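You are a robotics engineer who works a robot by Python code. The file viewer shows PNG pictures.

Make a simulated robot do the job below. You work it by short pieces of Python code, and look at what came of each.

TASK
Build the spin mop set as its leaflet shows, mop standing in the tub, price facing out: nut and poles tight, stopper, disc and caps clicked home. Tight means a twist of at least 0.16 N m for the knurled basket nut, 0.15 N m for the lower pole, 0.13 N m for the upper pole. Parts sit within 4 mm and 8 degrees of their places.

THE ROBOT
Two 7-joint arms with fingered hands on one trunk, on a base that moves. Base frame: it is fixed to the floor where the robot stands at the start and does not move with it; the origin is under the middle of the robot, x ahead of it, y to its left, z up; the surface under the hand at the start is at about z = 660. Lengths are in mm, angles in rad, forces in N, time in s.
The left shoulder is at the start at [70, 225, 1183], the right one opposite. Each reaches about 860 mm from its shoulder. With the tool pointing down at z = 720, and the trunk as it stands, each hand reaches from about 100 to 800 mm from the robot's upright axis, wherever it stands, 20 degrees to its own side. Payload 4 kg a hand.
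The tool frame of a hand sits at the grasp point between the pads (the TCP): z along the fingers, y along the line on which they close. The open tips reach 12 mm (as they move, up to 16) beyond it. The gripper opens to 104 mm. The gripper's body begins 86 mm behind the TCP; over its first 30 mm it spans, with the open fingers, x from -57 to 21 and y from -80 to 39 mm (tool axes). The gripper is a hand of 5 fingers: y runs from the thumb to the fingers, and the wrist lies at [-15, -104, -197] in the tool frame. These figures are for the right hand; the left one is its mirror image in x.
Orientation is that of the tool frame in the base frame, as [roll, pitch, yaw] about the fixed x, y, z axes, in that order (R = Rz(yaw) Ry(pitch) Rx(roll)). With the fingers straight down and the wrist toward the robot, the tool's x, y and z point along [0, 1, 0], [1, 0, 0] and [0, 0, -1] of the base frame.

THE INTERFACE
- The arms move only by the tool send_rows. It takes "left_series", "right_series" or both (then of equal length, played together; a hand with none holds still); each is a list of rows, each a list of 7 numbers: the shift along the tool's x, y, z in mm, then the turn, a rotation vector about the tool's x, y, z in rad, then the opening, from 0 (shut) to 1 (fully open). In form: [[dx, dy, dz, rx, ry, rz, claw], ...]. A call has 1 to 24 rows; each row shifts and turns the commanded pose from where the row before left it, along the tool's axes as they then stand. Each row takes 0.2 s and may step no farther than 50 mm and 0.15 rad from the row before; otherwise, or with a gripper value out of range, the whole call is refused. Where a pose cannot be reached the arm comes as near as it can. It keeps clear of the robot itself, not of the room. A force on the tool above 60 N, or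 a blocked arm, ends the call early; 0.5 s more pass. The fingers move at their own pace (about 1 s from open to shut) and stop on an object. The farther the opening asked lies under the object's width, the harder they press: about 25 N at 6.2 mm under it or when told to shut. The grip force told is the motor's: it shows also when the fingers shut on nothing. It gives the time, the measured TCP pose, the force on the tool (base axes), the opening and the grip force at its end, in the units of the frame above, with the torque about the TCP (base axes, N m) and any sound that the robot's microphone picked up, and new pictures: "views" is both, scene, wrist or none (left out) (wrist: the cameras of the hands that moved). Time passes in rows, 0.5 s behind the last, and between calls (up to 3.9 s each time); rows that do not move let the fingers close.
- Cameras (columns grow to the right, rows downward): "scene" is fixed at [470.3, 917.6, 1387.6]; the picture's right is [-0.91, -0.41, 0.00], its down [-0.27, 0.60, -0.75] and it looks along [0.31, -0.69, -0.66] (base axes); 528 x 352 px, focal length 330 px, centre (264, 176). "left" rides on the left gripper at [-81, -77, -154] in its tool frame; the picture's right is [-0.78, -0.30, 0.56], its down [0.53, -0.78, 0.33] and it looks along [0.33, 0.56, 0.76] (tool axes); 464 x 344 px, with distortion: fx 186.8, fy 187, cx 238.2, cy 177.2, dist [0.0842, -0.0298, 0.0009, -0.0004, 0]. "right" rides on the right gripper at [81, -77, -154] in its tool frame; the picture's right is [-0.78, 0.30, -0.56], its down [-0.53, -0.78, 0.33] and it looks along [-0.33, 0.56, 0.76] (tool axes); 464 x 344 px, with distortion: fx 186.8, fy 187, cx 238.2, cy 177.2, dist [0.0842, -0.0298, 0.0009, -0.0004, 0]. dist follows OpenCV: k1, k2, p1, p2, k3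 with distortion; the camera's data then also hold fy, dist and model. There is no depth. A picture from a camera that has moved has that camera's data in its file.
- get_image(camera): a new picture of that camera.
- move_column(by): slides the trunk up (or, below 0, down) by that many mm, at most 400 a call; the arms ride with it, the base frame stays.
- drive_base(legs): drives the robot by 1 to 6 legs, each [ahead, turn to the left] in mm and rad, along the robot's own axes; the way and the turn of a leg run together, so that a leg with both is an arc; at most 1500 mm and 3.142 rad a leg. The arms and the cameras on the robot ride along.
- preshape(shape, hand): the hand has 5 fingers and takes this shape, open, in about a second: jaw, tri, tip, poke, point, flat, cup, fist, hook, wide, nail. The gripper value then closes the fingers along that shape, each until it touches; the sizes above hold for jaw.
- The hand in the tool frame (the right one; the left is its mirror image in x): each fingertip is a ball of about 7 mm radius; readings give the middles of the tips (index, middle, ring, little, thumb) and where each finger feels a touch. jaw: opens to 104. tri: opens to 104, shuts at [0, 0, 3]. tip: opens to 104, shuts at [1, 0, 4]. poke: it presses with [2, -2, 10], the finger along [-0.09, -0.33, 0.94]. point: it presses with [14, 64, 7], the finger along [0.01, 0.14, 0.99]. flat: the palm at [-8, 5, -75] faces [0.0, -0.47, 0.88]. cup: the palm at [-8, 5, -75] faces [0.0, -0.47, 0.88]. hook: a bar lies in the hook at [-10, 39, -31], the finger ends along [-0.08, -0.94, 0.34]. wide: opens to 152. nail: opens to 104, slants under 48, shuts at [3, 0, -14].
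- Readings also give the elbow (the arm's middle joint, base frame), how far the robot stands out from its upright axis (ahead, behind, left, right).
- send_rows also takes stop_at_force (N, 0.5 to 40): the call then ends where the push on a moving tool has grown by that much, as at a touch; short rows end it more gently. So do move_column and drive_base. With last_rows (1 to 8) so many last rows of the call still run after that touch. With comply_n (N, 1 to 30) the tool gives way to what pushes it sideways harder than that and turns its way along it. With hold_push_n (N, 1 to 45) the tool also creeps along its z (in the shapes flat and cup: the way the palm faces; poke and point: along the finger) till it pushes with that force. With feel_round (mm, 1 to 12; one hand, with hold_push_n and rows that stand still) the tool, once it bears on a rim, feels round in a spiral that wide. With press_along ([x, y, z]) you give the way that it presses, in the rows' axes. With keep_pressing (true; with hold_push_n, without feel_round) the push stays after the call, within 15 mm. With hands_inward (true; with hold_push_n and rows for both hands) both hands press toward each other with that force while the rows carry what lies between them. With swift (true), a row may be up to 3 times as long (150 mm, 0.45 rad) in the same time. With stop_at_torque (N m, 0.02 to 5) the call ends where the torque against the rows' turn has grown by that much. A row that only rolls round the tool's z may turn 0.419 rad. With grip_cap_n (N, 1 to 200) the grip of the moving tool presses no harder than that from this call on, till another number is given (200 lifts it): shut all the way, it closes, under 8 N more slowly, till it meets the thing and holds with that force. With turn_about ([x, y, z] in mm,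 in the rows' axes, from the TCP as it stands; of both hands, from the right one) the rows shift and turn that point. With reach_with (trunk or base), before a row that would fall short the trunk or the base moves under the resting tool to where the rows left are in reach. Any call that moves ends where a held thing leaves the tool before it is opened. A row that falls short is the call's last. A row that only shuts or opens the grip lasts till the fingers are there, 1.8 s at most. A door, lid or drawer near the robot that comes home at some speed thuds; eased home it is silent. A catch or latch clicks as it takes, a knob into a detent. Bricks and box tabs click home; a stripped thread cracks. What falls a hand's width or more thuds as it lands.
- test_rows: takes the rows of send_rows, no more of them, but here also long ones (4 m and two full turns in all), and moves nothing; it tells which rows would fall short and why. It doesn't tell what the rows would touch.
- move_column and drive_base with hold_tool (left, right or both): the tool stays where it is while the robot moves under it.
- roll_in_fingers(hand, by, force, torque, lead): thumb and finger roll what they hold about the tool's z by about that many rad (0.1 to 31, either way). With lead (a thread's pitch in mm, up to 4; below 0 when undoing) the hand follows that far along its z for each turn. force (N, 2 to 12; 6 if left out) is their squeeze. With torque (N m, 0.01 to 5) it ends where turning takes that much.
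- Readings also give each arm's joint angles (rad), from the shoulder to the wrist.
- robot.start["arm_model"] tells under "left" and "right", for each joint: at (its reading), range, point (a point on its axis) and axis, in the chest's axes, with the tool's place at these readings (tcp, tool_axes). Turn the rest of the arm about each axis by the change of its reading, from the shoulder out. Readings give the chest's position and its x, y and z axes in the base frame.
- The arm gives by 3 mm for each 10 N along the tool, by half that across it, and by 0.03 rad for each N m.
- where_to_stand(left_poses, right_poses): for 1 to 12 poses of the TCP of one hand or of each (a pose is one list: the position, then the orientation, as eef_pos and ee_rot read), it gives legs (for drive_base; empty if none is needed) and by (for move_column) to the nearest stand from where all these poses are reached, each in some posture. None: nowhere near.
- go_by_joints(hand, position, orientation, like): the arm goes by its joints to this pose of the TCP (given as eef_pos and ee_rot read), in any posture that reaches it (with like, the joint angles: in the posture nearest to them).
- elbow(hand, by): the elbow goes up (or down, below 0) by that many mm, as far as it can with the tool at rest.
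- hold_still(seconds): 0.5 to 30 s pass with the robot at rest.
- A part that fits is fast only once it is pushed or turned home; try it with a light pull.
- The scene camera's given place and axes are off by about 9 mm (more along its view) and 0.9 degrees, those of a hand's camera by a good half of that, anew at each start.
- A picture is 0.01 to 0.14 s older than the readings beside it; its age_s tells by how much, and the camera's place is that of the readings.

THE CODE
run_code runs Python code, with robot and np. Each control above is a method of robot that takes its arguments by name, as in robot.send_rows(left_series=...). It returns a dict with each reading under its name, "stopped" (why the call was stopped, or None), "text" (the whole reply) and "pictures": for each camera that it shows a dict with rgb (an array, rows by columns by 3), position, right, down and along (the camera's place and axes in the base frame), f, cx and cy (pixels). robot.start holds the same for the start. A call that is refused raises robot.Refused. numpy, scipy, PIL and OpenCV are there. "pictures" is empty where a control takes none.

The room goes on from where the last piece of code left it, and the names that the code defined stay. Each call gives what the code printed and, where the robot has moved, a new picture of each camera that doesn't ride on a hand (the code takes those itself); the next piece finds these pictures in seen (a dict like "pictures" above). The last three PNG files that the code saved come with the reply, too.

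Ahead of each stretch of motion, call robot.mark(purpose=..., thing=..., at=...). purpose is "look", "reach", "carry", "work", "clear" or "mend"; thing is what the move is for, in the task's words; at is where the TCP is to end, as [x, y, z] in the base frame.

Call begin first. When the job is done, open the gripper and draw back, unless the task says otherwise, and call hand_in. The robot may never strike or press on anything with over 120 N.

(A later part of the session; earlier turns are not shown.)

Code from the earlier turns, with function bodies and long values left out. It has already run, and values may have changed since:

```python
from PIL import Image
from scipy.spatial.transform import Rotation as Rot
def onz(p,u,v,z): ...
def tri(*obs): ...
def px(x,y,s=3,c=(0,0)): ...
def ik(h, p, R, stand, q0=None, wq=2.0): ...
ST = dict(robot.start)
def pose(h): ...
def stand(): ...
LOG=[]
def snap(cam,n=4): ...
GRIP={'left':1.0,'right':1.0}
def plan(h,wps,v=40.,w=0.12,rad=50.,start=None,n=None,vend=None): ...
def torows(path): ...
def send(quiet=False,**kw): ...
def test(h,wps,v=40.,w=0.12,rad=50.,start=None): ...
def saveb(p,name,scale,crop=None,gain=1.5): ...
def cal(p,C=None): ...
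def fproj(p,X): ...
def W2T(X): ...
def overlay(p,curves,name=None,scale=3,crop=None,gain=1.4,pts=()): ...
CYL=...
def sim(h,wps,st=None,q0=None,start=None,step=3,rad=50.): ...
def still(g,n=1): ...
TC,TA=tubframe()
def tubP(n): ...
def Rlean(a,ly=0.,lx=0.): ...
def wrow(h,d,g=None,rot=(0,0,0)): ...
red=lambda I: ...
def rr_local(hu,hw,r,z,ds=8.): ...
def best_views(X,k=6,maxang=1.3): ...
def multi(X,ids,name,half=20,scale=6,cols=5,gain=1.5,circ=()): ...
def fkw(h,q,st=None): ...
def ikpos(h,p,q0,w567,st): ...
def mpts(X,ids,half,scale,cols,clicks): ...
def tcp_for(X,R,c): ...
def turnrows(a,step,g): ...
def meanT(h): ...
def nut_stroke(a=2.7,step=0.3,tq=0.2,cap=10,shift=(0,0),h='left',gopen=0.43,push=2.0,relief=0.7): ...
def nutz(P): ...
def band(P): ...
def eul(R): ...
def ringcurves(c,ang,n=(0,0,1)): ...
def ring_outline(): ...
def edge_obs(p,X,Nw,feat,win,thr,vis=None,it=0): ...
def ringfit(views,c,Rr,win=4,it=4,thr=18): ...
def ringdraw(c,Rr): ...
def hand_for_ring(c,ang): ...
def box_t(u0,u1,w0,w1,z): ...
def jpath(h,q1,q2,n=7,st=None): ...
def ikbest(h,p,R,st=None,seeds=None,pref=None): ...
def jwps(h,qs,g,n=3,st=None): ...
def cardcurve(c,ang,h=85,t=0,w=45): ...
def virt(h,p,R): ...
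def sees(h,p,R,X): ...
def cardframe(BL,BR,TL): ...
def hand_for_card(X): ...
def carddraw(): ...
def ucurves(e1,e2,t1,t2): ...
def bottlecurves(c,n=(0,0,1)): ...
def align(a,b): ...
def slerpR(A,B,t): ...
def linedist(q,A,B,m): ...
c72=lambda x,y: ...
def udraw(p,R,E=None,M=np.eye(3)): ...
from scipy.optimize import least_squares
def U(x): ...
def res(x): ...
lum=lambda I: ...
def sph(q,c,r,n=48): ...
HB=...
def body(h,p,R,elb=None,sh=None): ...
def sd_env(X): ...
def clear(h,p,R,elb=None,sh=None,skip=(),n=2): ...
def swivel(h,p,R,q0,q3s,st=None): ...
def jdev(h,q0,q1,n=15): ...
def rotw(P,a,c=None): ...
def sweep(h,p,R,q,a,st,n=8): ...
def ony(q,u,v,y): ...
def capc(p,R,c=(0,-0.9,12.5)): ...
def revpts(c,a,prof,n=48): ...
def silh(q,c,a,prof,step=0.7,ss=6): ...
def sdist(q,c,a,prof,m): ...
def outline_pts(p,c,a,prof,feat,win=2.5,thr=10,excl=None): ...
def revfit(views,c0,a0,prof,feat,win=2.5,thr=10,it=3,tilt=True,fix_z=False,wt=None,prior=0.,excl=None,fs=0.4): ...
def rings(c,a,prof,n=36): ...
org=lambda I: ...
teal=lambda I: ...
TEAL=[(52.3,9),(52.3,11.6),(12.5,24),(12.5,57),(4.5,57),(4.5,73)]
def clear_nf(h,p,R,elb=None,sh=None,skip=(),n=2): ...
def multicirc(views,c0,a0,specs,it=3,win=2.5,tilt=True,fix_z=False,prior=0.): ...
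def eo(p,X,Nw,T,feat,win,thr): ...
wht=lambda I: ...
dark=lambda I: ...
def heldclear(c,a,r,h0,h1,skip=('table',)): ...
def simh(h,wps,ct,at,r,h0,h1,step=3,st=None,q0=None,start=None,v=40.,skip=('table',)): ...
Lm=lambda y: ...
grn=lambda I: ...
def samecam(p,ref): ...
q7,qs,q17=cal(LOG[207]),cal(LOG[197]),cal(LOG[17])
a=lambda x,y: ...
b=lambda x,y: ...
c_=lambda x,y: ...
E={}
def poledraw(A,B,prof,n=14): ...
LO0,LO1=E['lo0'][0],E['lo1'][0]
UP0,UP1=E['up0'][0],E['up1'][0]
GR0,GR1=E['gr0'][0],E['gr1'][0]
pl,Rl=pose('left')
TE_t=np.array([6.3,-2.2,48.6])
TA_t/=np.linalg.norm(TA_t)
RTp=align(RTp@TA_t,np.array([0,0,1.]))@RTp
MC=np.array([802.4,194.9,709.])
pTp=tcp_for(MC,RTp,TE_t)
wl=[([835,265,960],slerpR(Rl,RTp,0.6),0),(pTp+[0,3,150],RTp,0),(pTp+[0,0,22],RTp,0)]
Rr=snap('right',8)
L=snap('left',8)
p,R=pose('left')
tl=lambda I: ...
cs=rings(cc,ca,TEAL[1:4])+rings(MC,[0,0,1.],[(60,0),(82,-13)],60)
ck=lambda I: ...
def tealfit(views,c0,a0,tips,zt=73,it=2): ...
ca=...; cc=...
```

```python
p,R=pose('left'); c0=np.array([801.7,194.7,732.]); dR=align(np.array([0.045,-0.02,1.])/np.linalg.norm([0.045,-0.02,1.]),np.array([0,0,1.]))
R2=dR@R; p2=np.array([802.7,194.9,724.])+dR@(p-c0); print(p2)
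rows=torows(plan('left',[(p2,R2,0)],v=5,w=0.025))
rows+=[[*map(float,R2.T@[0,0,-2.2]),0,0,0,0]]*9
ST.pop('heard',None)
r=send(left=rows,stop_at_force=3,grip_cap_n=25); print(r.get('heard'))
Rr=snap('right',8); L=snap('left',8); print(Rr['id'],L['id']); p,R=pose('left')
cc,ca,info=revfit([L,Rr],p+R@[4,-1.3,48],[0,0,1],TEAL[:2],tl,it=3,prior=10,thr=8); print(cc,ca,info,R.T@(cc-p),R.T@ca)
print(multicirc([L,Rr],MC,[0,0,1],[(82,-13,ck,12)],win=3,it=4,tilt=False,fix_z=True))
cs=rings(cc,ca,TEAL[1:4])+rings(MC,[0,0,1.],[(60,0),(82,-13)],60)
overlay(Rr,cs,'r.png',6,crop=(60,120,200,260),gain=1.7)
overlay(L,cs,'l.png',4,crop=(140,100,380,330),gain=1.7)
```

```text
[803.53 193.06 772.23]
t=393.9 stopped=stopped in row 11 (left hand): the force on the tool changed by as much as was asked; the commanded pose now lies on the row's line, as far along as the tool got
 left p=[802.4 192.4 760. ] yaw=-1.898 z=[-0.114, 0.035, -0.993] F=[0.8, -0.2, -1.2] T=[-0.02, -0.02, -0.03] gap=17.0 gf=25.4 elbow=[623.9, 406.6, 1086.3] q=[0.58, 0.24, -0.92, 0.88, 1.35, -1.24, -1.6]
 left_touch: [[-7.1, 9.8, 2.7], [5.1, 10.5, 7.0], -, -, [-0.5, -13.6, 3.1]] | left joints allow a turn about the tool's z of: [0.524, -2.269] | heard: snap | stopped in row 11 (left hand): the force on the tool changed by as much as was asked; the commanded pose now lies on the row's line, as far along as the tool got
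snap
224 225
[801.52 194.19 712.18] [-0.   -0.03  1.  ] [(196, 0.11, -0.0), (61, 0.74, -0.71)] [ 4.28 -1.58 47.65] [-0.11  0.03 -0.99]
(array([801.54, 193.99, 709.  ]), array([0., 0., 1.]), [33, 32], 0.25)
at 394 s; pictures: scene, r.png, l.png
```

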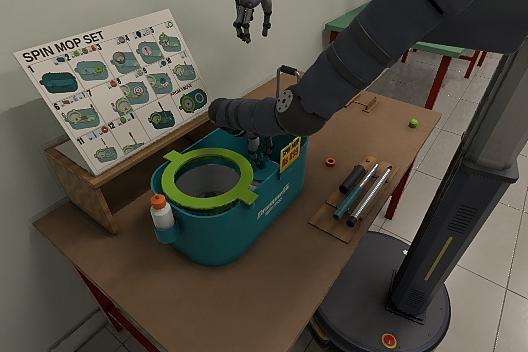

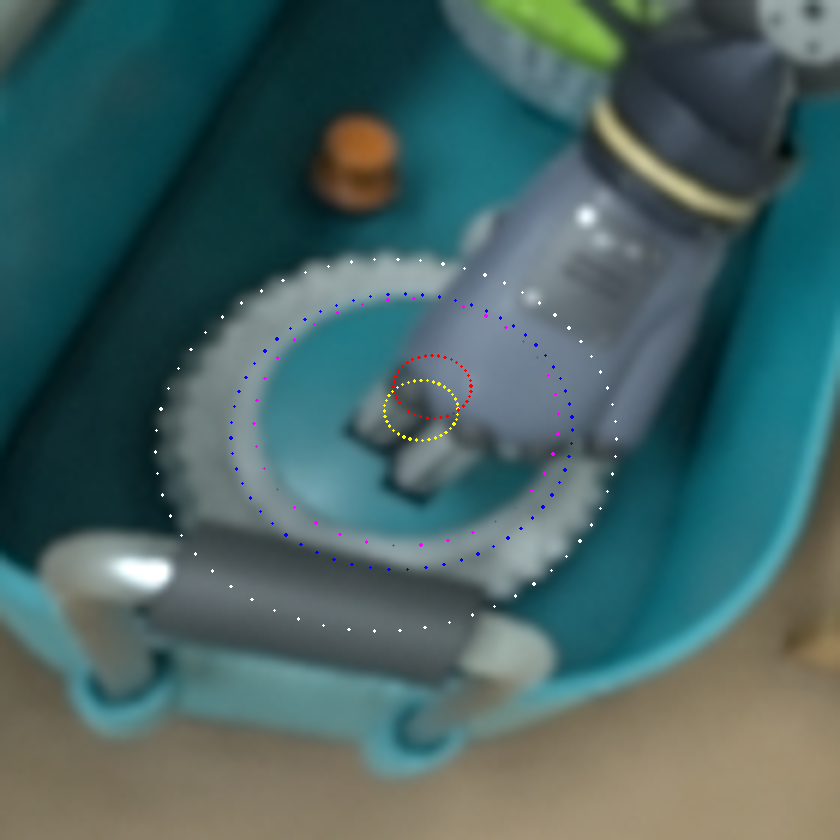

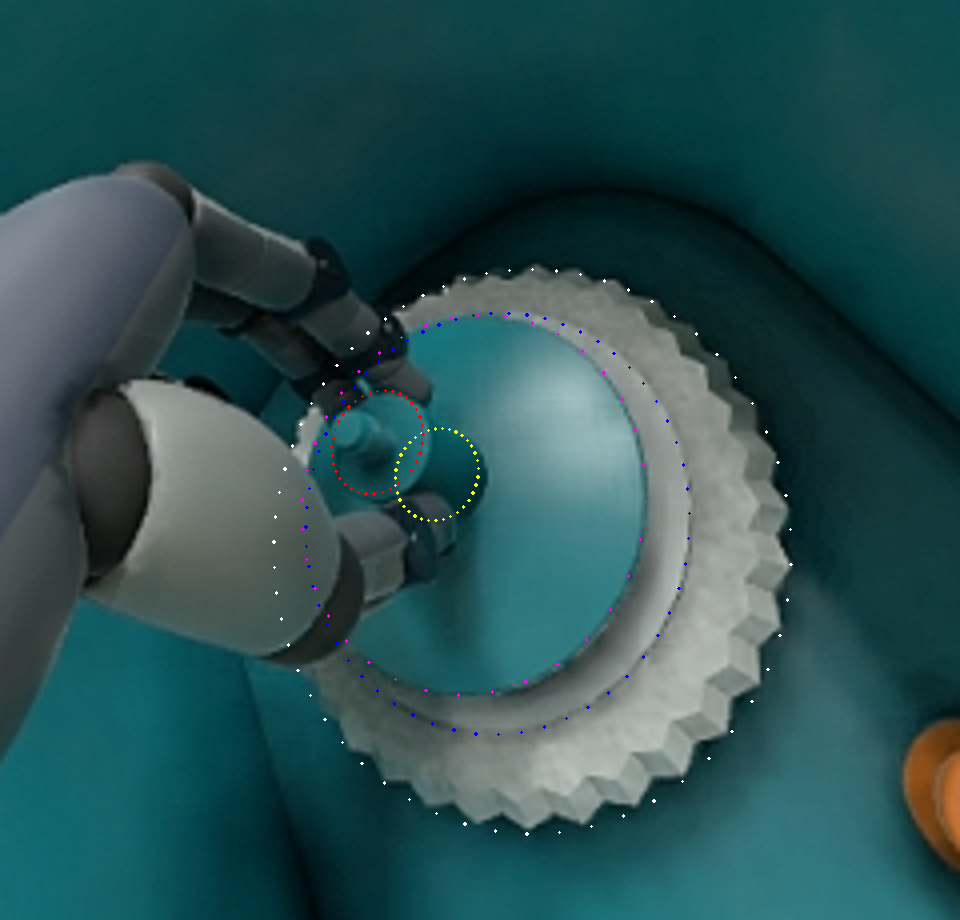

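```python
robot.mark(purpose='work',thing='teal disc',at=[802.5,192.5,757.])
ST.pop('heard',None)
r=send(left=[wrow('left',[0,0,-1.4],0)]*6,stop_at_force=9); print(r.get('heard'))
Rr=snap('right',8); L=snap('left',8); print(Rr['id'],L['id']); p,R=pose('left')
cc,ca,info=revfit([L,Rr],p+R@[4,-1.3,48],[0,0,1],TEAL[:2],tl,it=3,prior=10,thr=8); print(cc,ca,info,R.T@(cc-p),R.T@ca)
print(multicirc([L,Rr],MC,[0,0,1],[(82,-13,ck,12)],win=3,it=4,tilt=False,fix_z=True))
overlay(L,[],'l.png',4,crop=(140,100,380,330),gain=1.7)
```

```text
t=395.3 stopped=stopped in row 5 (left hand): the force on the tool changed by as much as was asked; the commanded pose now lies on the row's line, as far along as the tool got
 left p=[802.4 192.6 759.7] yaw=-1.898 z=[-0.114, 0.033, -0.993] F=[0.1, 0.2, 1.8] T=[-0.05, 0.03, -0.01] gap=16.9 gf=25.1 elbow=[624.1, 406.0, 1087.6] q=[0.58, 0.24, -0.91, 0.87, 1.35, -1.24, -1.61]
 left_touch: [[-6.2, 9.5, 3.2], [5.3, 10.0, 6.8], -, -, [-1.2, -14.6, 2.9]] | left joints allow a turn about the tool's z of: [0.524, -2.269] | stopped in row 5 (left hand): the force on the tool changed by as much as was asked; the commanded pose now lies on the row's line, as far along as the tool got
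None
226 227
[801.12 194.22 711.73] [-0.01 -0.02  1.  ] [(194, 0.12, -0.01), (65, 0.8, -0.78)] [ 3.98 -1.39 47.83] [-0.12  0.03 -0.99]
(array([802.56, 195.11, 709.  ]), array([0., 0., 1.]), [28, 30], 0.37)
at 395 s; pictures: scene, l.png
```

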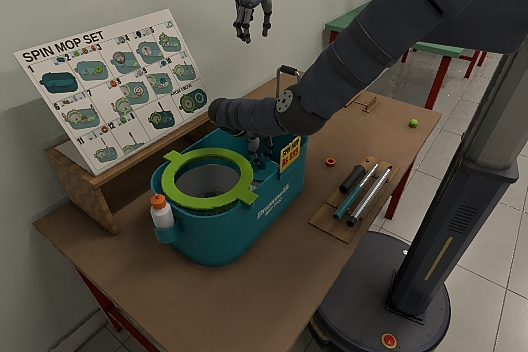

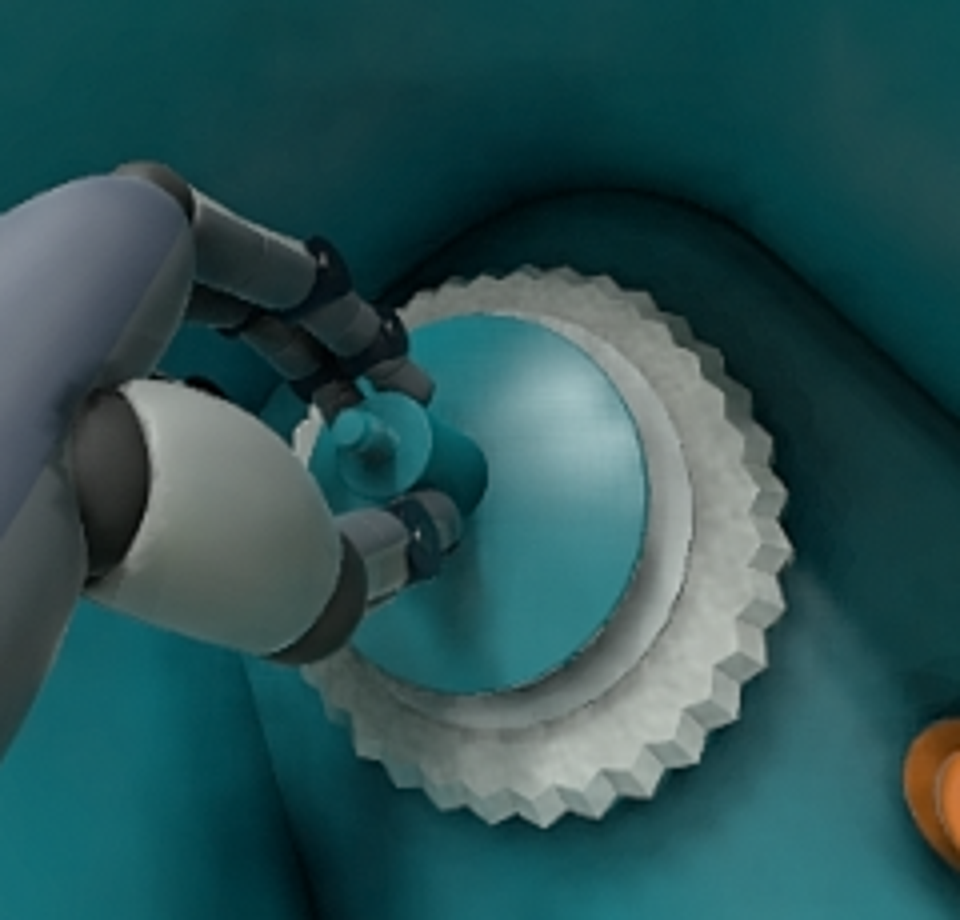

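```python
r=send(left=[wrow('left',[0,0,4],0),wrow('left',[0,0,4],0)],stop_at_force=6); print(r.get('heard'))
Rr=snap('right',6); L=snap('left',6); print(Rr['id'],L['id']); p,R=pose('left')
A=overlay(LOG[227],[],None,3,crop=(140,100,400,330),gain=1.7); B=overlay(L,[],None,3,crop=(140,100,400,330),gain=1.7)
im=Image.new('RGB',(A.width*2,A.height)); im.paste(A,(0,0)); im.paste(B,(A.width,0)); im.save('l.png')
print(multicirc([L],MC,[0,0,1],[(82,-13,ck,12),(60,0,lambda I:-lum(I),4)],win=3,it=4,tilt=False))
print(multicirc([LOG[227]],MC,[0,0,1],[(82,-13,ck,12),(60,0,lambda I:-lum(I),4)],win=3,it=4,tilt=False))
```

```text
t=396.2 stopped=None
 left p=[802.7 193.3 766.8] yaw=-1.898 z=[-0.113, 0.036, -0.993] F=[-0.4, -0.5, -1.0] T=[0.01, 0.0, -0.02] gap=17.0 gf=24.5 elbow=[622.8, 412.3, 1087.6] q=[0.58, 0.26, -0.91, 0.92, 1.35, -1.25, -1.58]
 left_touch: [[-7.2, 10.2, 2.3], [6.0, 10.4, 6.5], -, -, [0.0, -13.8, 2.5]] | left joints allow a turn about the tool's z of: [0.698, -2.269]
None
228 229
(array([803.73, 194.34, 713.35]), array([0., 0., 1.]), [55, 28], 0.3)
(array([801.48, 196.34, 710.05]), array([0., 0., 1.]), [25, 30], 0.35)
at 396 s; pictures: scene, l.png
```

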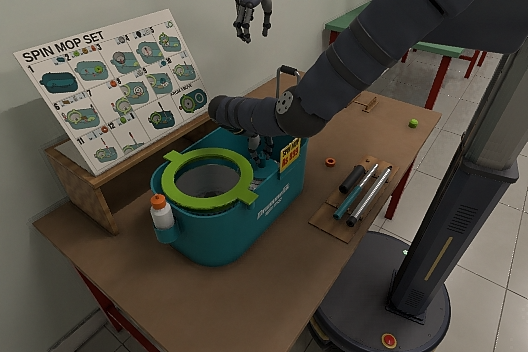

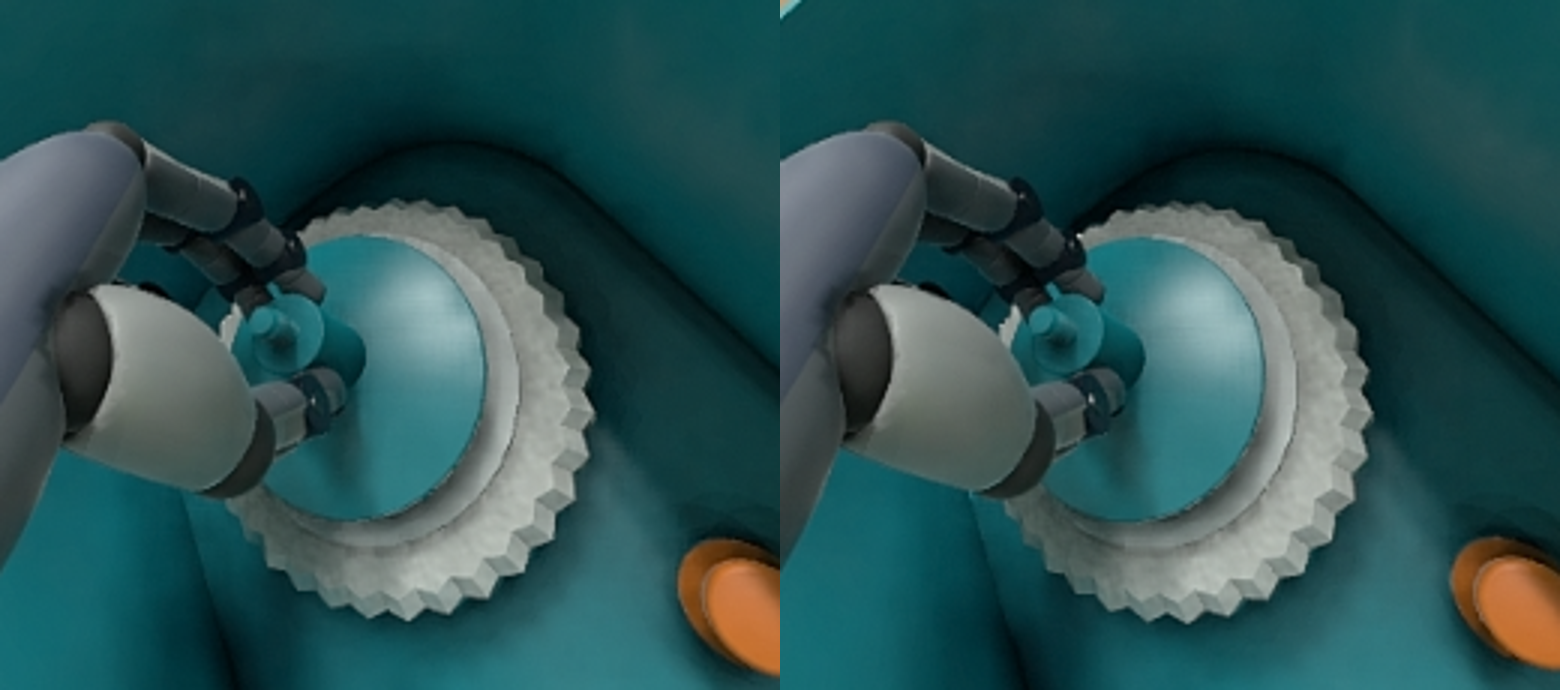

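```python
r=send(left=[wrow('left',[0,0,-3],0),wrow('left',[0,0,-2.5],0)]+[wrow('left',[0,0,-1.3],0)]*3,stop_at_force=3)
LOP=[(12,0),(12,14),(12.5,14),(12.5,285),(8,285),(8,299),(4.5,299),(4.5,314)]
UPP=[(10,0),(10,145),(7.5,145),(7.5,290)]
GRP=[(14,0),(14,118)]
la=(LO1-LO0)/np.linalg.norm(LO1-LO0); ua=(UP1-UP0)/np.linalg.norm(UP1-UP0); ga=(GR1-GR0)/np.linalg.norm(GR1-GR0)
cs=[np.vstack(rings(LO0,la,LOP,16)),np.vstack(rings(UP0,ua,UPP,16)),np.vstack(rings(GR0,ga,GRP,16))]
multi(LO1+[20,0,0],[92,95,96],'m.png',half=60,scale=4,cols=3,gain=1.3,circ=cs)
overlay(LOG[207],cs,'r.png',6,crop=(55,170,215,344),gain=1.6)
```

```text
t=398.0 stopped=stopped in row 5 (left hand): the force on the tool changed by as much as was asked; the commanded pose now lies on the row's line, as far along as the tool got
 left p=[803.7 194.3 759.5] yaw=-1.898 z=[-0.114, 0.035, -0.993] F=[0.7, -0.1, -1.5] T=[-0.02, 0.01, 0.02] gap=17.3 gf=24.6 elbow=[623.5, 406.3, 1086.8] q=[0.58, 0.24, -0.91, 0.88, 1.35, -1.25, -1.61]
 left_touch: [[-5.2, 9.6, 2.5], [6.1, 9.6, 6.8], -, -, [-0.4, -14.0, 2.6]] | left joints allow a turn about the tool's z of: [0.524, -2.269] | stopped in row 5 (left hand): the force on the tool changed by as much as was asked; the commanded pose now lies on the row's line, as far along as the tool got
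at 398 s; pictures: scene, m.png, r.png
```

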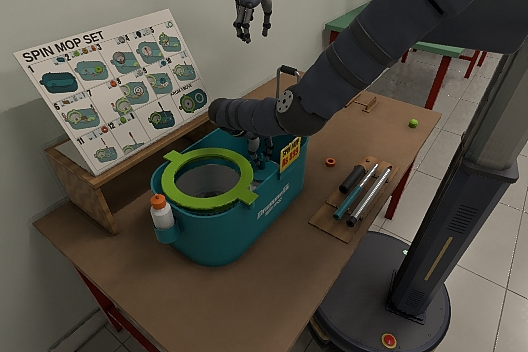

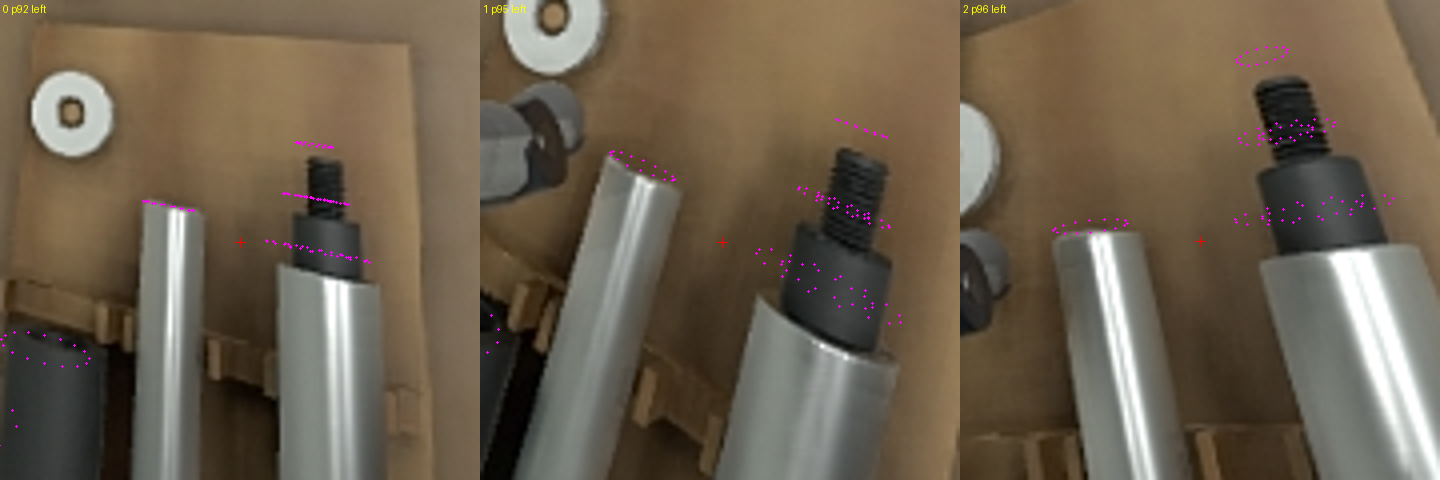

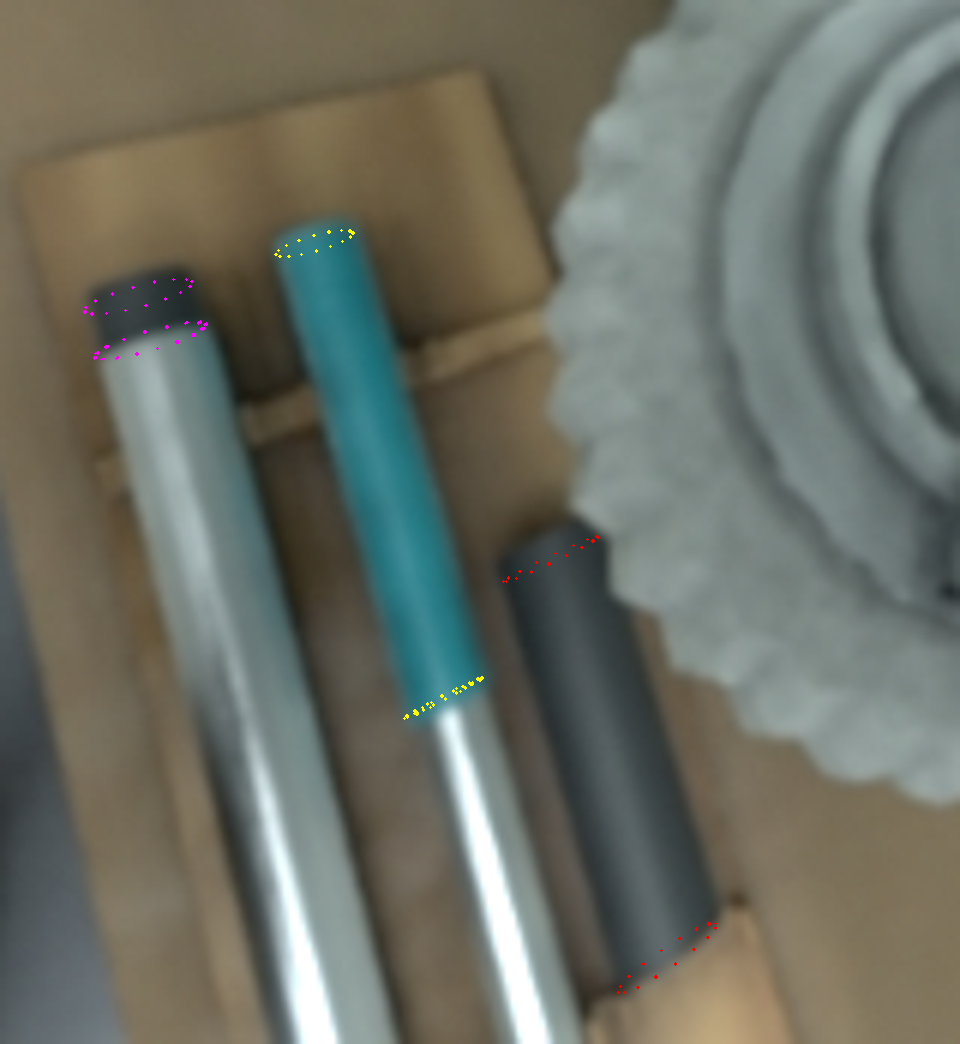

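```python
X0=LO1+[20,0,0]
T=lambda cl:tri(*mpts(X0,[92,95,96],60,4,3,cl))
for nm,cl in (('tip',[(325,160),(863,157),(1281,85)]),('sh',[(327,218),(845,248),(1308,170)]),('body',[(328,274),(826,330),(1338,255)]),('up',[(174,206),(645,174),(1096,237)])):
    X,e=T(cl); E[nm]=(X,e); print(nm,X.round(1),e.round(1),W2T(X).round(1))
zp=685.
LO0=(onz(q7,*px(163,338,7,(55,170)),zp)+onz(qs,*px(500,787,10,(300,145)),zp))/2; UP0=(onz(q7,*px(369,276,7,(55,170)),zp)+onz(qs,*px(362,718,10,(300,145)),zp))/2
GR0=(onz(q7,*px(640,635,7,(55,170)),zp)+onz(qs,*px(433,443,10,(300,145)),zp))/2; GR1=onz(*mpts(X0,[92,95,96],60,4,3,[(57,342)])[0],zp)
print(W2T(LO0),W2T(UP0),W2T(GR0),W2T(GR1))
LO1=E['body'][0]; UP1=E['up'][0]; print(np.linalg.norm(LO1-LO0),np.linalg.norm(UP1-UP0),np.linalg.norm(GR1-GR0))
```

```text
tip [434.7 -42.4 681.4] [1.3 0.8 0.5] [-314.3 -415.2  681.4]
sh [437.6 -26.1 683.9] [1.6 0.8 0.9] [-314.6 -398.6  683.9]
body [440.4 -11.8 685.6] [1.4 0.6 0.8] [-314.8 -384.1  685.6]
up [479.8 -30.1 681.8] [1.5 0.5 1. ] [-272.5 -394.2  681.8]
[-310.23 -103.81  685.  ] [-267.55 -103.56  685.  ] [-233.97 -221.26  685.  ] [-238.59 -347.94  685.  ]
280.3404662546069 290.70863863339986 126.76777783567204
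at 398 s; pictures: none, as the robot has not moved
```

```python
LO0=np.r_[LO0[:2],684.5]; LO1=np.r_[LO1[:2],684.5]; UP0=np.r_[UP0[:2],683.5]; UP1=np.r_[UP1[:2],683.5]
la=(LO1-LO0)/np.linalg.norm(LO1-LO0); ua=(UP1-UP0)/np.linalg.norm(UP1-UP0); ga=(GR1-GR0)/np.linalg.norm(GR1-GR0)
LOP=[(12,0),(12,16),(12.5,16),(12.5,280),(8,280),(8,294),(4.5,294),(4.5,310)]; GRP=[(14,0),(14,128)]
YP=np.arctan2(la[1],la[0])+np.pi/2; print('pick yaw',YP)
def Rins(psi,ly=0.,lx=0.,h='left'):
    z=np.array([np.cos(psi),np.sin(psi),0]); x=np.array([0,0,-1. if h=='left' else 1.]); return np.column_stack([x,np.cross(z,x),z])@Rot.from_euler('xy',[lx,ly]).as_matrix()
MC=np.array([802.3,194.6,709.]); NT=MC+[0,0,58]
S_=190
for bx in (360,300,260,220):
  st=(bx,122,-0.02,1352); print('--- base x',bx)
  for ly in (0,0.3):
    R=Rlean(YP,ly,-0.05); P_=LO0+S_*la+[0,0,3.5]
    q,e,pts=ik('left',P_,R,st,[0.0,0.0,-0.9,1.6,0.5,-0.5,0.],wq=1.); wr_=P_+R@[15,-104,-197]
    print(' pick',ly,'e=%.0f'%e,q,'elb',pts[3].round(0),'wrist',wr_.round(0))
    for psi in (-0.8,-1.2):
        R=Rins(psi,ly); P_=NT+[0,0,S_]
        q,e,pts=ik('left',P_,R,st,[0.0,0.3,-0.3,1.6,-1.4,-0.3,0.],wq=1.); print('    ins',psi,'e=%.0f'%e,q,'elb',pts[3].round(0),clear('left',P_,R,pts[3],pts[1]))
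```

```text
pick yaw -0.21679843247798702
--- base x 360
 pick 0 e=0 [-0.34  0.16 -1.29  1.31 -1.13 -1.    1.67] elb [ 329.  380. 1041.] wrist [352. 116. 880.]
    ins -0.8 e=0 [-0.45  0.   -0.24  1.73 -2.84 -0.3  -1.96] elb [ 309.  344. 1046.] [(-2, 'flange', 'card'), (57, 'palm', 'tub')]
    ins -1.2 e=0 [-0.22  0.48 -0.53  1.69 -2.79 -0.32 -1.62] elb [ 388.  491. 1059.] [(-2, 'flange', 'card'), (54, 'palm', 'ring')]
 pick 0.3 e=0 [-0.29 -0.   -1.39  1.12 -1.1  -1.3   1.53] elb [ 343.  326. 1035.] wrist [340.  60. 875.]
    ins -0.8 e=0 [-0.51 -0.14 -0.16  1.94 -0.09 -0.12  1.28] elb [ 290.  300. 1058.] [(31, 'palm', 'card'), (78, 'fing', 'ring')]
    ins -1.2 e=0 [-0.28  0.47 -0.42  1.9   0.21 -0.11  1.47] elb [ 371.  488. 1061.] [(37, 'flange', 'card'), (72, 'fing', 'ring')]
--- base x 300
 pick 0 e=0 [-0.34  0.12 -1.11  1.34 -1.09 -0.87  1.5 ] elb [ 272.  370. 1039.] wrist [352. 116. 880.]
    ins -0.8 e=0 [-0.28 -0.02 -0.22  1.62 -2.84 -0.24 -1.94] elb [ 301.  336. 1030.] [(-2, 'flange', 'card'), (57, 'palm', 'tub')]
    ins -1.2 e=0 [-0.04  0.47 -0.59  1.55 -2.76 -0.31 -1.56] elb [ 383.  486. 1053.] [(-2, 'flange', 'card'), (54, 'palm', 'ring')]
 pick 0.3 e=0 [-0.3  -0.02 -1.19  1.16 -1.15 -1.16  1.39] elb [ 285.  321. 1035.] wrist [340.  60. 875.]
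    ins -0.8 e=0 [-0.33 -0.15 -0.13  1.83 -0.05 -0.19  1.26] elb [ 287.  297. 1037.] [(31, 'palm', 'card'), (78, 'fing', 'ring')]
    ins -1.2 e=0 [-0.09  0.47 -0.49  1.77  0.3  -0.13  1.47] elb [ 369.  488. 1054.] [(37, 'flange', 'card'), (72, 'fing', 'ring')]
--- base x 260
 pick 0 e=0 [-0.34  0.08 -0.97  1.35 -1.05 -0.78  1.36] elb [ 234.  356. 1037.] wrist [352. 116. 880.]
    ins -0.8 e=0 [-0.17 -0.03 -0.2   1.53 -2.84 -0.22 -1.92] elb [ 298.  333. 1024.] [(-2, 'flange', 'card'), (57, 'palm', 'tub')]
    ins -1.2 e=0 [ 0.09  0.47 -0.64  1.44 -2.74 -0.31 -1.53] elb [ 381.  482. 1055.] [(-2, 'flange', 'card'), (54, 'palm', 'ring')]
 pick 0.3 e=0 [-0.22 -0.02 -1.18  1.17 -1.06 -1.15  1.34] elb [ 270.  321. 1029.] wrist [340.  60. 875.]
    ins -0.8 e=0 [-0.21 -0.15 -0.11  1.74 -0.03 -0.21  1.24] elb [ 286.  295. 1029.] [(31, 'palm', 'card'), (78, 'fing', 'ring')]
    ins -1.2 e=0 [ 0.05  0.48 -0.54  1.66  0.35 -0.12  1.48] elb [ 369.  487. 1055.] [(37, 'flange', 'card'), (72, 'fing', 'ring')]
--- base x 220
 pick 0 e=0 [-0.34  0.   -0.82  1.33 -1.01 -0.68  1.2 ] elb [ 196.  334. 1037.] wrist [352. 116. 880.]
    ins -0.8 e=0 [-0.05 -0.03 -0.2   1.42 -2.84 -0.21 -1.91] elb [ 297.  331. 1022.] [(-2, 'flange', 'card'), (57, 'palm', 'tub')]
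    ins -1.2 e=0 [ 0.23  0.45 -0.71  1.31 -2.71 -0.34 -1.49] elb [ 380.  476. 1061.] [(-2, 'flange', 'card'), (54, 'palm', 'ring')]
 pick 0.3 e=0 [-0.22 -0.07 -1.04  1.16 -1.09 -1.05  1.24] elb [ 233.  308. 1029.] wrist [340.  60. 875.]
    ins -0.8 e=0 [-0.09 -0.15 -0.09  1.63 -0.   -0.22  1.23] elb [ 285.  293. 1026.] [(31, 'palm', 'card'), (78, 'fing', 'ring')]
    ins -1.2 e=0 [ 0.19  0.48 -0.62  1.53  0.38 -0.1   1.51] elb [ 370.  486. 1062.] [(37, 'flange', 'card'), (72, 'fing', 'ring')]
at 398 s; pictures: none, as the robot has not moved
```

```python
S_=160; LYP=0.1
RK=Rlean(YP,LYP,0.0); pK=tcp_for(LO0+S_*la,RK,[0,-0.3,3.5]); print(pK)
p,R=pose('left'); GRIP['left']=0.42
wl=[(p+[0,0,150],R,0.42),([740,235,975],Rlean(-1.5,-0.1),0.4),([600,235,900],Rlean(-0.9,0),0.36),(pK+[25,25,95],RK,0.33),(pK+[0,0,35],RK,0.33),(pK,RK,0.33)]
qK=sim('left',wl,step=3); test('left',wl); GRIP['left']=0
RI=Rins(-1.72,LYP); pI=tcp_for(NT+[0,0,S_],RI,[0,-0.3,3.5]); print(pI)
def poleclear(p,R,ct,at,prof,skip=('table',)):
    s=np.linspace(prof[0][1],prof[-1][1],24); X=(p+R@ct)+np.outer(s,R@at)
    return sorted((round(float(d.min()-prof[2][0])),k) for k,d in sd_env(X).items() if k not in skip)[0]
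def simp(h,wps,ct,at,prof,step=2,st=None,q0=None,start=None,v=40.,skip=('table',),other=None):
    st=st or stand(); q=np.array(ST[h+'_joint angles'] if q0 is None else q0); path=plan(h,wps,v=v,start=start)
    for i,(p,R,g) in enumerate(path):
        q,e,pts=ik(h,p,R,st,q); o=''
        if other is not None:
            N,X,r=body(h,p,R,pts[3]); s=np.linspace(prof[0][1],prof[-1][1],24); X=np.vstack([X,(p+R@ct)+np.outer(s,R@at)]); r=np.r_[r,np.full(24,prof[2][0])]
            o='other %d'%(np.linalg.norm(X[:,None]-other[1][None],axis=2)-r[:,None]-other[2][None]).min()
        if i%step==0 or i==len(path)-1: print(p.round(0),'e=%.0f'%e,q,'elb',pts[3].round(0),clear(h,p,R,pts[3],pts[1],skip=skip,n=1),'pole',poleclear(p,R,ct,at,prof,skip),o)
    return q
LC_t=RK.T@(LO0-pK); LA_t=RK.T@la; print(LC_t,LA_t)
wI=[(pK+[0,0,70],RK,0),([540,150,870],slerpR(RK,RI,0.35),0),([640,175,1020],slerpR(RK,RI,0.85),0),([770,190,1035],RI,0),(pI+[0,0,70],RI,0),(pI+[0,0,28],RI,0)]
oth=body('right',*pose('right'),np.array(ST['right_elbow']))
simp('left',wI,LC_t,LA_t,LOP,q0=qK,start=(pK,RK),other=oth)
```

```text
[466.51 105.3  687.98]
[804. 194. 760.] e=0 [ 0.58  0.24 -0.91  0.87  1.35 -1.25 -1.61] elb [ 623.  406. 1088.] [(34, 'flange', 'ring'), (50, 'fing', 'tub')]
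[804. 194. 850.] e=0 [ 0.59  0.38 -0.89  1.26  1.35 -1.37 -1.34] elb [ 620.  452. 1100.] [(53, 'thumb', 'ring'), (56, 'fing', 'U')]
[769. 216. 945.] e=0 [ 0.5   0.61 -0.77  1.76  1.35 -1.38 -0.9 ] elb [ 583.  520. 1114.] [(67, 'fing', 'Ugrip'), (72, 'fing', 'U')]
[701. 235. 954.] e=0 [ 0.19  0.8  -0.66  2.16  1.09 -1.17 -0.47] elb [ 498.  572. 1120.] [(70, 'thumb', 'card'), (90, 'fing', 'U')]
[621. 234. 911.] e=0 [-0.32  0.76 -0.58  2.35  0.47 -0.98 -0.11] elb [ 378.  567. 1113.] [(23, 'fing', 'card'), (83, 'fing', 'tub')]
[559. 195. 855.] e=0 [-0.7   0.38 -0.58  2.25 -0.21 -0.84  0.09] elb [ 248.  462. 1105.] [(55, 'fing', 'card'), (68, 'fing', 'tub')]
[503. 141. 793.] e=0 [-0.98 -0.13 -0.48  1.91 -0.93 -0.47  0.44] elb [ 173.  298. 1155.] [(110, 'fing', 'tub'), (130, 'fing', 'card')]
[467. 105. 698.] e=0 [-0.81 -0.18 -0.5   1.42 -1.61 -0.48  1.28] elb [ 211.  281. 1116.] [(55, 'fing', 'table'), (153, 'fing', 'tub')]
[467. 105. 688.] e=0 [-0.78 -0.17 -0.51  1.37 -1.64 -0.49  1.34] elb [ 219.  283. 1109.] [(45, 'fing', 'table'), (153, 'fing', 'tub')]
every row is in reach
left fingertips at the last pose, as now bent (base frame): [[478.0, 94.0, 683.0], [481.0, 110.0, 685.0], [466.0, 123.0, 755.0], [468.0, 134.0, 760.0], [448.0, 109.0, 684.0]]
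[803.11 198.   927.35]
[159.2   -0.3   19.47] [-1.   0.  -0.1]
[467. 105. 688.] e=0 [-0.78 -0.17 -0.51  1.37 -1.64 -0.49  1.34] elb [ 219.  283. 1109.] [(153, 'fing', 'tub')] pole (172, 'tub') other 469
[467. 105. 740.] e=0 [-0.92 -0.19 -0.51  1.6  -1.49 -0.47  1.08] elb [ 188.  278. 1142.] [(152, 'fing', 'tub')] pole (172, 'tub') other 437
[494. 122. 800.] e=0 [-0.89  0.07 -0.62  1.93 -0.86 -0.57  0.78] elb [ 188.  362. 1131.] [(118, 'fing', 'tub')] pole (145, 'card') other 404
[525. 141. 847.] e=0 [-0.79  0.34 -0.64  2.14 -0.42 -0.62  0.77] elb [ 224.  447. 1118.] [(86, 'fing', 'tub')] pole (116, 'card') other 358
[555. 154. 892.] e=0 [-0.68  0.56 -0.62  2.26 -0.08 -0.56  0.86] elb [ 269.  514. 1120.] [(66, 'fing', 'card')] pole (89, 'card') other 317
[584. 161. 937.] e=0 [-0.57  0.75 -0.61  2.3   0.22 -0.41  0.97] elb [ 318.  565. 1134.] [(43, 'fing', 'card')] pole (62, 'card') other 248
[614. 168. 981.] e=0 [-0.42  0.93 -0.66  2.28  0.47 -0.19  1.08] elb [ 369.  605. 1157.] [(46, 'fing', 'card')] pole (35, 'card') other 190
[ 660.  177. 1019.] e=0 [-0.08  1.08 -0.91  2.2   0.62  0.09  1.29] elb [ 438.  630. 1183.] [(68, 'fing', 'card')] pole (6, 'tub') other 147
[ 736.  186. 1030.] e=0 [ 0.34  1.07 -1.2   1.98  0.55  0.3   1.64] elb [ 505.  624. 1189.] [(88, 'palm', 'card')] pole (47, 'tub') other 130
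[799. 197. 997.] e=0 [ 0.53  0.94 -1.35  1.67  0.45  0.5   1.85] elb [ 549.  598. 1173.] [(75, 'flange', 'card')] pole (97, 'ring') other 97
[803. 198. 955.] e=0 [ 0.52  0.86 -1.38  1.5   0.43  0.59  1.85] elb [ 556.  580. 1153.] [(51, 'flange', 'card')] pole (95, 'ring') other 95
at 398 s; pictures: scene
```

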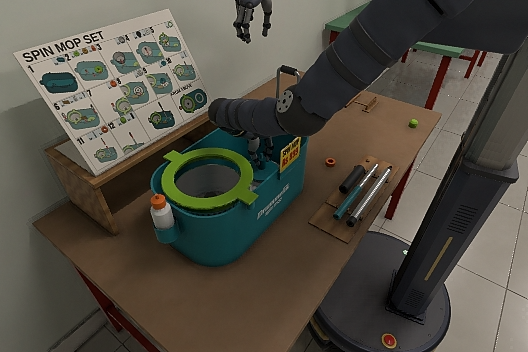

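```python
def qtrace(h,wps,st,q0,start,v=40.):
    q=np.array(q0,float); Q=[]; es=[]; cl=[]
    for p,R,g in plan(h,wps,v=v,start=start):
        q,e,pts=ik(h,p,R,st,q); Q.append(q); es.append(e); cl.append(clear(h,p,R,pts[3],pts[1],skip=('table',),n=1)[0])
    Q=np.array(Q); return Q,max(es),min(cl),pts[3].round(0)
for cz in (1352,1230):
  st=(250,122,-0.02,cz)
  for ly in (0.1,0.3):
    RK=Rlean(YP,ly,0.0); pK=tcp_for(LO0+S_*la,RK,[0,-0.3,3.5])
    qK,e,pts=ik('left',pK,RK,st,[-0.4,0.1,-0.7,1.6,-0.6,-0.7,0.8],wq=1.); print(cz,ly,'pick',qK,round(e),pts[3].round(0))
    for psi in (-1.7,-2.0):
        RI=Rins(psi,ly); pI=tcp_for(NT+[0,0,S_],RI,[0,-0.3,3.5])
        wI=[(pK+[0,0,70],RK,0),([540,150,870],slerpR(RK,RI,0.3),0),([640,180,1020],slerpR(RK,RI,0.65),0),([770,190,1035],slerpR(RK,RI,0.95),0),(pI+[0,0,70],RI,0),(pI,RI,0)]
        Q,e,c,el=qtrace('left',wI,st,qK,(pK,RK)); print('    ',psi,'min|q6| %.2f'%np.abs(Q[:,5]).min(),'maxq4 %.2f'%Q[:,3].max(),'end',Q[-1],'e=%.0f'%e,c,el)
```

```text
1352 0.1 pick [-0.42  0.   -0.77  1.39 -1.03 -0.74  1.09] 0 [ 202.  335. 1045.]
     -1.7 min|q6| 0.55 maxq4 2.22 end [ 0.3   0.25 -0.24  0.98  2.02 -0.99 -0.41] e=0 (23, 'palm', 'ring') [ 438.  422. 1051.]
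     -2.0 min|q6| 0.74 maxq4 2.18 end [ 0.62  0.2  -0.29  0.45  1.97 -1.38 -0.57] e=0 (22, 'palm', 'ring') [ 531.  402. 1100.]
1352 0.3 pick [-0.36 -0.05 -0.87  1.27 -1.16 -0.96  1.14] 0 [ 221.  315. 1040.]
     -1.7 min|q6| 0.84 maxq4 2.30 end [ 0.25  0.25 -0.17  1.18  1.69 -0.93 -0.23] e=0 (41, 'palm', 'ring') [ 423.  421. 1046.]
     -2.0 min|q6| 0.96 maxq4 2.25 end [ 0.5   0.21 -0.17  0.8   1.68 -1.29 -0.42] e=0 (44, 'palm', 'ring') [ 497.  408. 1077.]
1230 0.1 pick [-0.58  0.03 -0.8   1.87 -0.88 -0.97  0.73] 0 [155. 346. 946.]
     -1.7 min|q6| 0.97 maxq4 2.49 end [ 0.23  0.04  0.17  1.46  1.43 -1.22  0.1 ] e=12 (23, 'palm', 'ring') [419. 359. 914.]
     -2.0 min|q6| 0.97 maxq4 2.49 end [ 0.45  0.04  0.22  1.15  1.43 -1.55 -0.03] e=0 (22, 'palm', 'ring') [487. 360. 943.]
1230 0.3 pick [-0.55 -0.04 -0.86  1.77 -1.1  -1.11  0.75] 0 [162. 320. 943.]
     -1.7 min|q6| 1.11 maxq4 2.49 end [ 0.32 -0.22  0.45  1.58  0.98 -1.52  0.04] e=20 (41, 'palm', 'ring') [443. 279. 929.]
     -2.0 min|q6| 1.11 maxq4 2.49 end [ 0.5  -0.11  0.42  1.28  1.06 -1.71 -0.08] e=8 (40, 'fore', 'card') [496. 315. 949.]
at 398 s; pictures: none, as the robot has not moved
```

```python
def sd_tub(X):
    t=W2T(X); tp=np.clip(850-t[:,2],0,190)*0.10; d=np.abs(t[:,:2])-[123-90,230-90]
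    s=np.linalg.norm(np.maximum(d,0),axis=1)+np.minimum(d.max(1),0)-90+tp
    a=np.abs(s)-2.5; b=t[:,2]-848
    return np.where(b>0,np.hypot(np.maximum(a,0),b),a)
HB_tri=list(HB)
HB_pt=[('palm',[-35,15,-72],23),('palm',[2,15,-72],22),('palm',[-35,-12,-98],23),('palm',[2,-12,-98],22),('palm',[-15,-38,-115],32),('thumb',[3,-35,-70],20),('thumb',[-5,-5,-35],20),('fing',[13,54,-45],11),('fing',[-25,15,-38],27),
    ('flange',[-15,-56,-133],34),('flange',[-15,-72,-154],34),('yoke',[-47,-92,-181],15),('yoke',[17,-92,-181],15),('wrist',[-15,-104,-197],42),('cam',[85,-83,-162],20),('cam',[58,-83,-165],11),('cam',[35,-80,-163],12),('fing',[14,60,-20],9)]
HB=HB_pt
CYL['pole']=(MC.copy(),13,1080); CYL['mop']=(MC.copy(),82,705); CYL['tealc']=(MC.copy(),53,728); CYL['stopper']=(tubP('drain'),16,715)
tipL=np.array([-14,63,0.])
out=[]
for th in np.arange(0,6.28,0.26):
    T_=np.r_[MC[:2]+87*np.array([np.cos(th+TA),np.sin(th+TA)]),693]
    for y in np.arange(-2.8,0.7,0.25):
        for lx in (0.3,0.5,0.7):
            for ly in (-0.2,0,0.2):
                R=Rlean(y,ly,lx); P_=T_-R@tipL
                N,X,r=body('left',P_,R); d=sd_env(X); m=min((float((v-r)[:-1].min()),k) for k,v in d.items() if k!='table')
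                m2=min(float((v-r)[-1]) for k,v in d.items() if k!='table')
                if m2>0: out.append((round(m[0]),round(th,2),round(y,2),lx,ly,m[1],round(m2)))
out.sort(reverse=True)
st=(250,122,-0.02,1352)
for o in out[:25]:
    _,th,y,lx,ly,_,_=o; T_=np.r_[MC[:2]+87*np.array([np.cos(th+TA),np.sin(th+TA)]),693]; R=Rlean(y,ly,lx); P_=T_-R@tipL
    q,e,pts=ik('left',P_,R,st,[0.4,0.2,-0.5,0.9,1.0,-1.2,-0.6],wq=1.)
    print([float(v) if not isinstance(v,str) else v for v in o],'e=%.0f'%e,q,clear('left',P_,R,pts[3],pts[1],skip=('table','mop'),n=1))
HB=HB_tri
```

```text
[7.0, 0.52, 0.45, 0.7, 0.0, 'tub', 7.0] e=37 [ 0.87 -0.12 -0.23  0.12  0.15 -0.98  0.63] [(7, 'fing', 'tub')]
[5.0, 5.46, 0.2, 0.7, 0.2, 'tealc', 4.0] e=54 [ 0.85 -0.32 -0.38  0.13 -0.04 -1.09  0.73] [(5, 'fing', 'tealc')]
[5.0, 3.9, -1.3, 0.7, 0.2, 'tealc', 4.0] e=0 [ 0.51  0.04 -0.99  0.94  0.25 -1.2  -0.44] [(5, 'fing', 'tealc')]
[5.0, 2.34, -2.55, 0.7, 0.2, 'ring', 1.0] e=0 [ 0.57  0.33 -1.04  0.99  0.76 -0.95 -1.96] [(5, 'thumb', 'ring')]
[5.0, 2.34, -2.8, 0.7, 0.2, 'tealc', 3.0] e=0 [ 0.59  0.33 -1.05  0.96  0.83 -0.96 -2.25] [(5, 'fing', 'tealc')]
[5.0, 0.52, -0.05, 0.5, 0.0, 'ring', 4.0] e=14 [ 0.85 -0.08 -0.72  0.13  0.55 -0.79  0.2 ] [(5, 'palm', 'ring')]
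[4.0, 0.78, 0.2, 0.7, 0.2, 'ring', 6.0] e=44 [ 0.89 -0.13 -0.6   0.13  0.28 -1.07  0.56] [(-10, 'fore', 'pole')]
[4.0, 0.52, 0.2, 0.7, 0.0, 'tub', 7.0] e=41 [ 0.88 -0.1  -0.45  0.13  0.36 -0.98  0.4 ] [(4, 'fing', 'tub')]
[3.0, 5.72, 0.45, 0.7, 0.2, 'tub', 4.0] e=64 [ 0.87 -0.3  -0.16  0.12 -0.18 -1.1   0.92] [(-6, 'fore', 'pole')]
[3.0, 2.6, -2.3, 0.5, 0.2, 'tealc', 2.0] e=0 [ 0.55  0.29 -0.89  0.9   0.89 -1.01 -1.95] [(3, 'fing', 'tealc')]
[3.0, 0.78, -0.05, 0.7, 0.2, 'ring', 4.0] e=41 [ 0.89 -0.13 -0.71  0.13  0.35 -1.03  0.34] [(-12, 'fore', 'pole')]
[2.0, 3.9, -1.55, 0.7, 0.2, 'tub', 5.0] e=0 [ 0.52  0.07 -1.03  0.96  0.3  -1.15 -0.68] [(2, 'fing', 'tub')]
[2.0, 3.64, -1.8, 0.7, 0.2, 'tub', 5.0] e=0 [ 0.5   0.16 -1.05  1.06  0.36 -1.11 -0.92] [(2, 'palm', 'tub')]
[2.0, 0.78, 0.45, 0.7, 0.2, 'ring', 7.0] e=48 [ 0.89 -0.14 -0.46  0.12  0.19 -1.1   0.77] [(-7, 'fore', 'pole')]
[2.0, 0.78, -0.3, 0.7, 0.2, 'ring', 2.0] e=37 [ 0.88 -0.12 -0.72  0.13  0.33 -0.99  0.1 ] [(-13, 'fore', 'pole')]
[2.0, 0.52, 0.45, 0.7, 0.2, 'tub', 8.0] e=57 [ 0.89 -0.17 -0.32  0.12  0.04 -1.09  0.79] [(-24, 'fore', 'pole')]
[2.0, 0.52, -0.05, 0.7, 0.0, 'tub', 7.0] e=45 [ 0.89 -0.09 -0.55  0.13  0.44 -0.98  0.16] [(2, 'fing', 'tub')]
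[2.0, 0.52, -0.3, 0.7, 0.2, 'tub', 4.0] e=47 [ 0.89 -0.15 -0.73  0.13  0.32 -0.98  0.13] [(-26, 'fore', 'pole')]
[2.0, 0.26, -0.3, 0.5, 0.0, 'tub', 4.0] e=25 [ 0.85 -0.11 -0.56  0.13  0.44 -0.78 -0.08] [(2, 'fing', 'tub')]
[1.0, 5.98, 0.45, 0.5, 0.2, 'tub', 5.0] e=47 [ 0.84 -0.3  -0.45  0.13 -0.11 -1.    1.03] [(1, 'fing', 'tealc')]
[1.0, 5.98, 0.2, 0.5, 0.2, 'tub', 5.0] e=39 [ 0.84 -0.28 -0.67  0.13  0.09 -0.94  0.81] [(1, 'fing', 'tealc')]
[1.0, 5.72, 0.2, 0.7, 0.2, 'tub', 6.0] e=61 [ 0.87 -0.29 -0.44  0.13  0.03 -1.08  0.71] [(-3, 'fore', 'pole')]
[1.0, 5.46, 0.45, 0.7, 0.2, 'tub', 2.0] e=57 [ 0.85 -0.33 -0.11  0.13 -0.25 -1.11  0.94] [(1, 'thumb', 'tub')]
[1.0, 5.46, -0.05, 0.7, 0.2, 'U', 6.0] e=50 [ 0.86 -0.3  -0.67  0.13  0.2  -1.06  0.53] [(1, 'wrist', 'U')]
[1.0, 4.16, -1.05, 0.5, 0.2, 'tealc', 4.0] e=0 [ 0.42  0.06 -0.86  1.01  0.22 -1.07 -0.3 ] [(1, 'fing', 'tealc')]
at 398 s; pictures: none, as the robot has not moved
```

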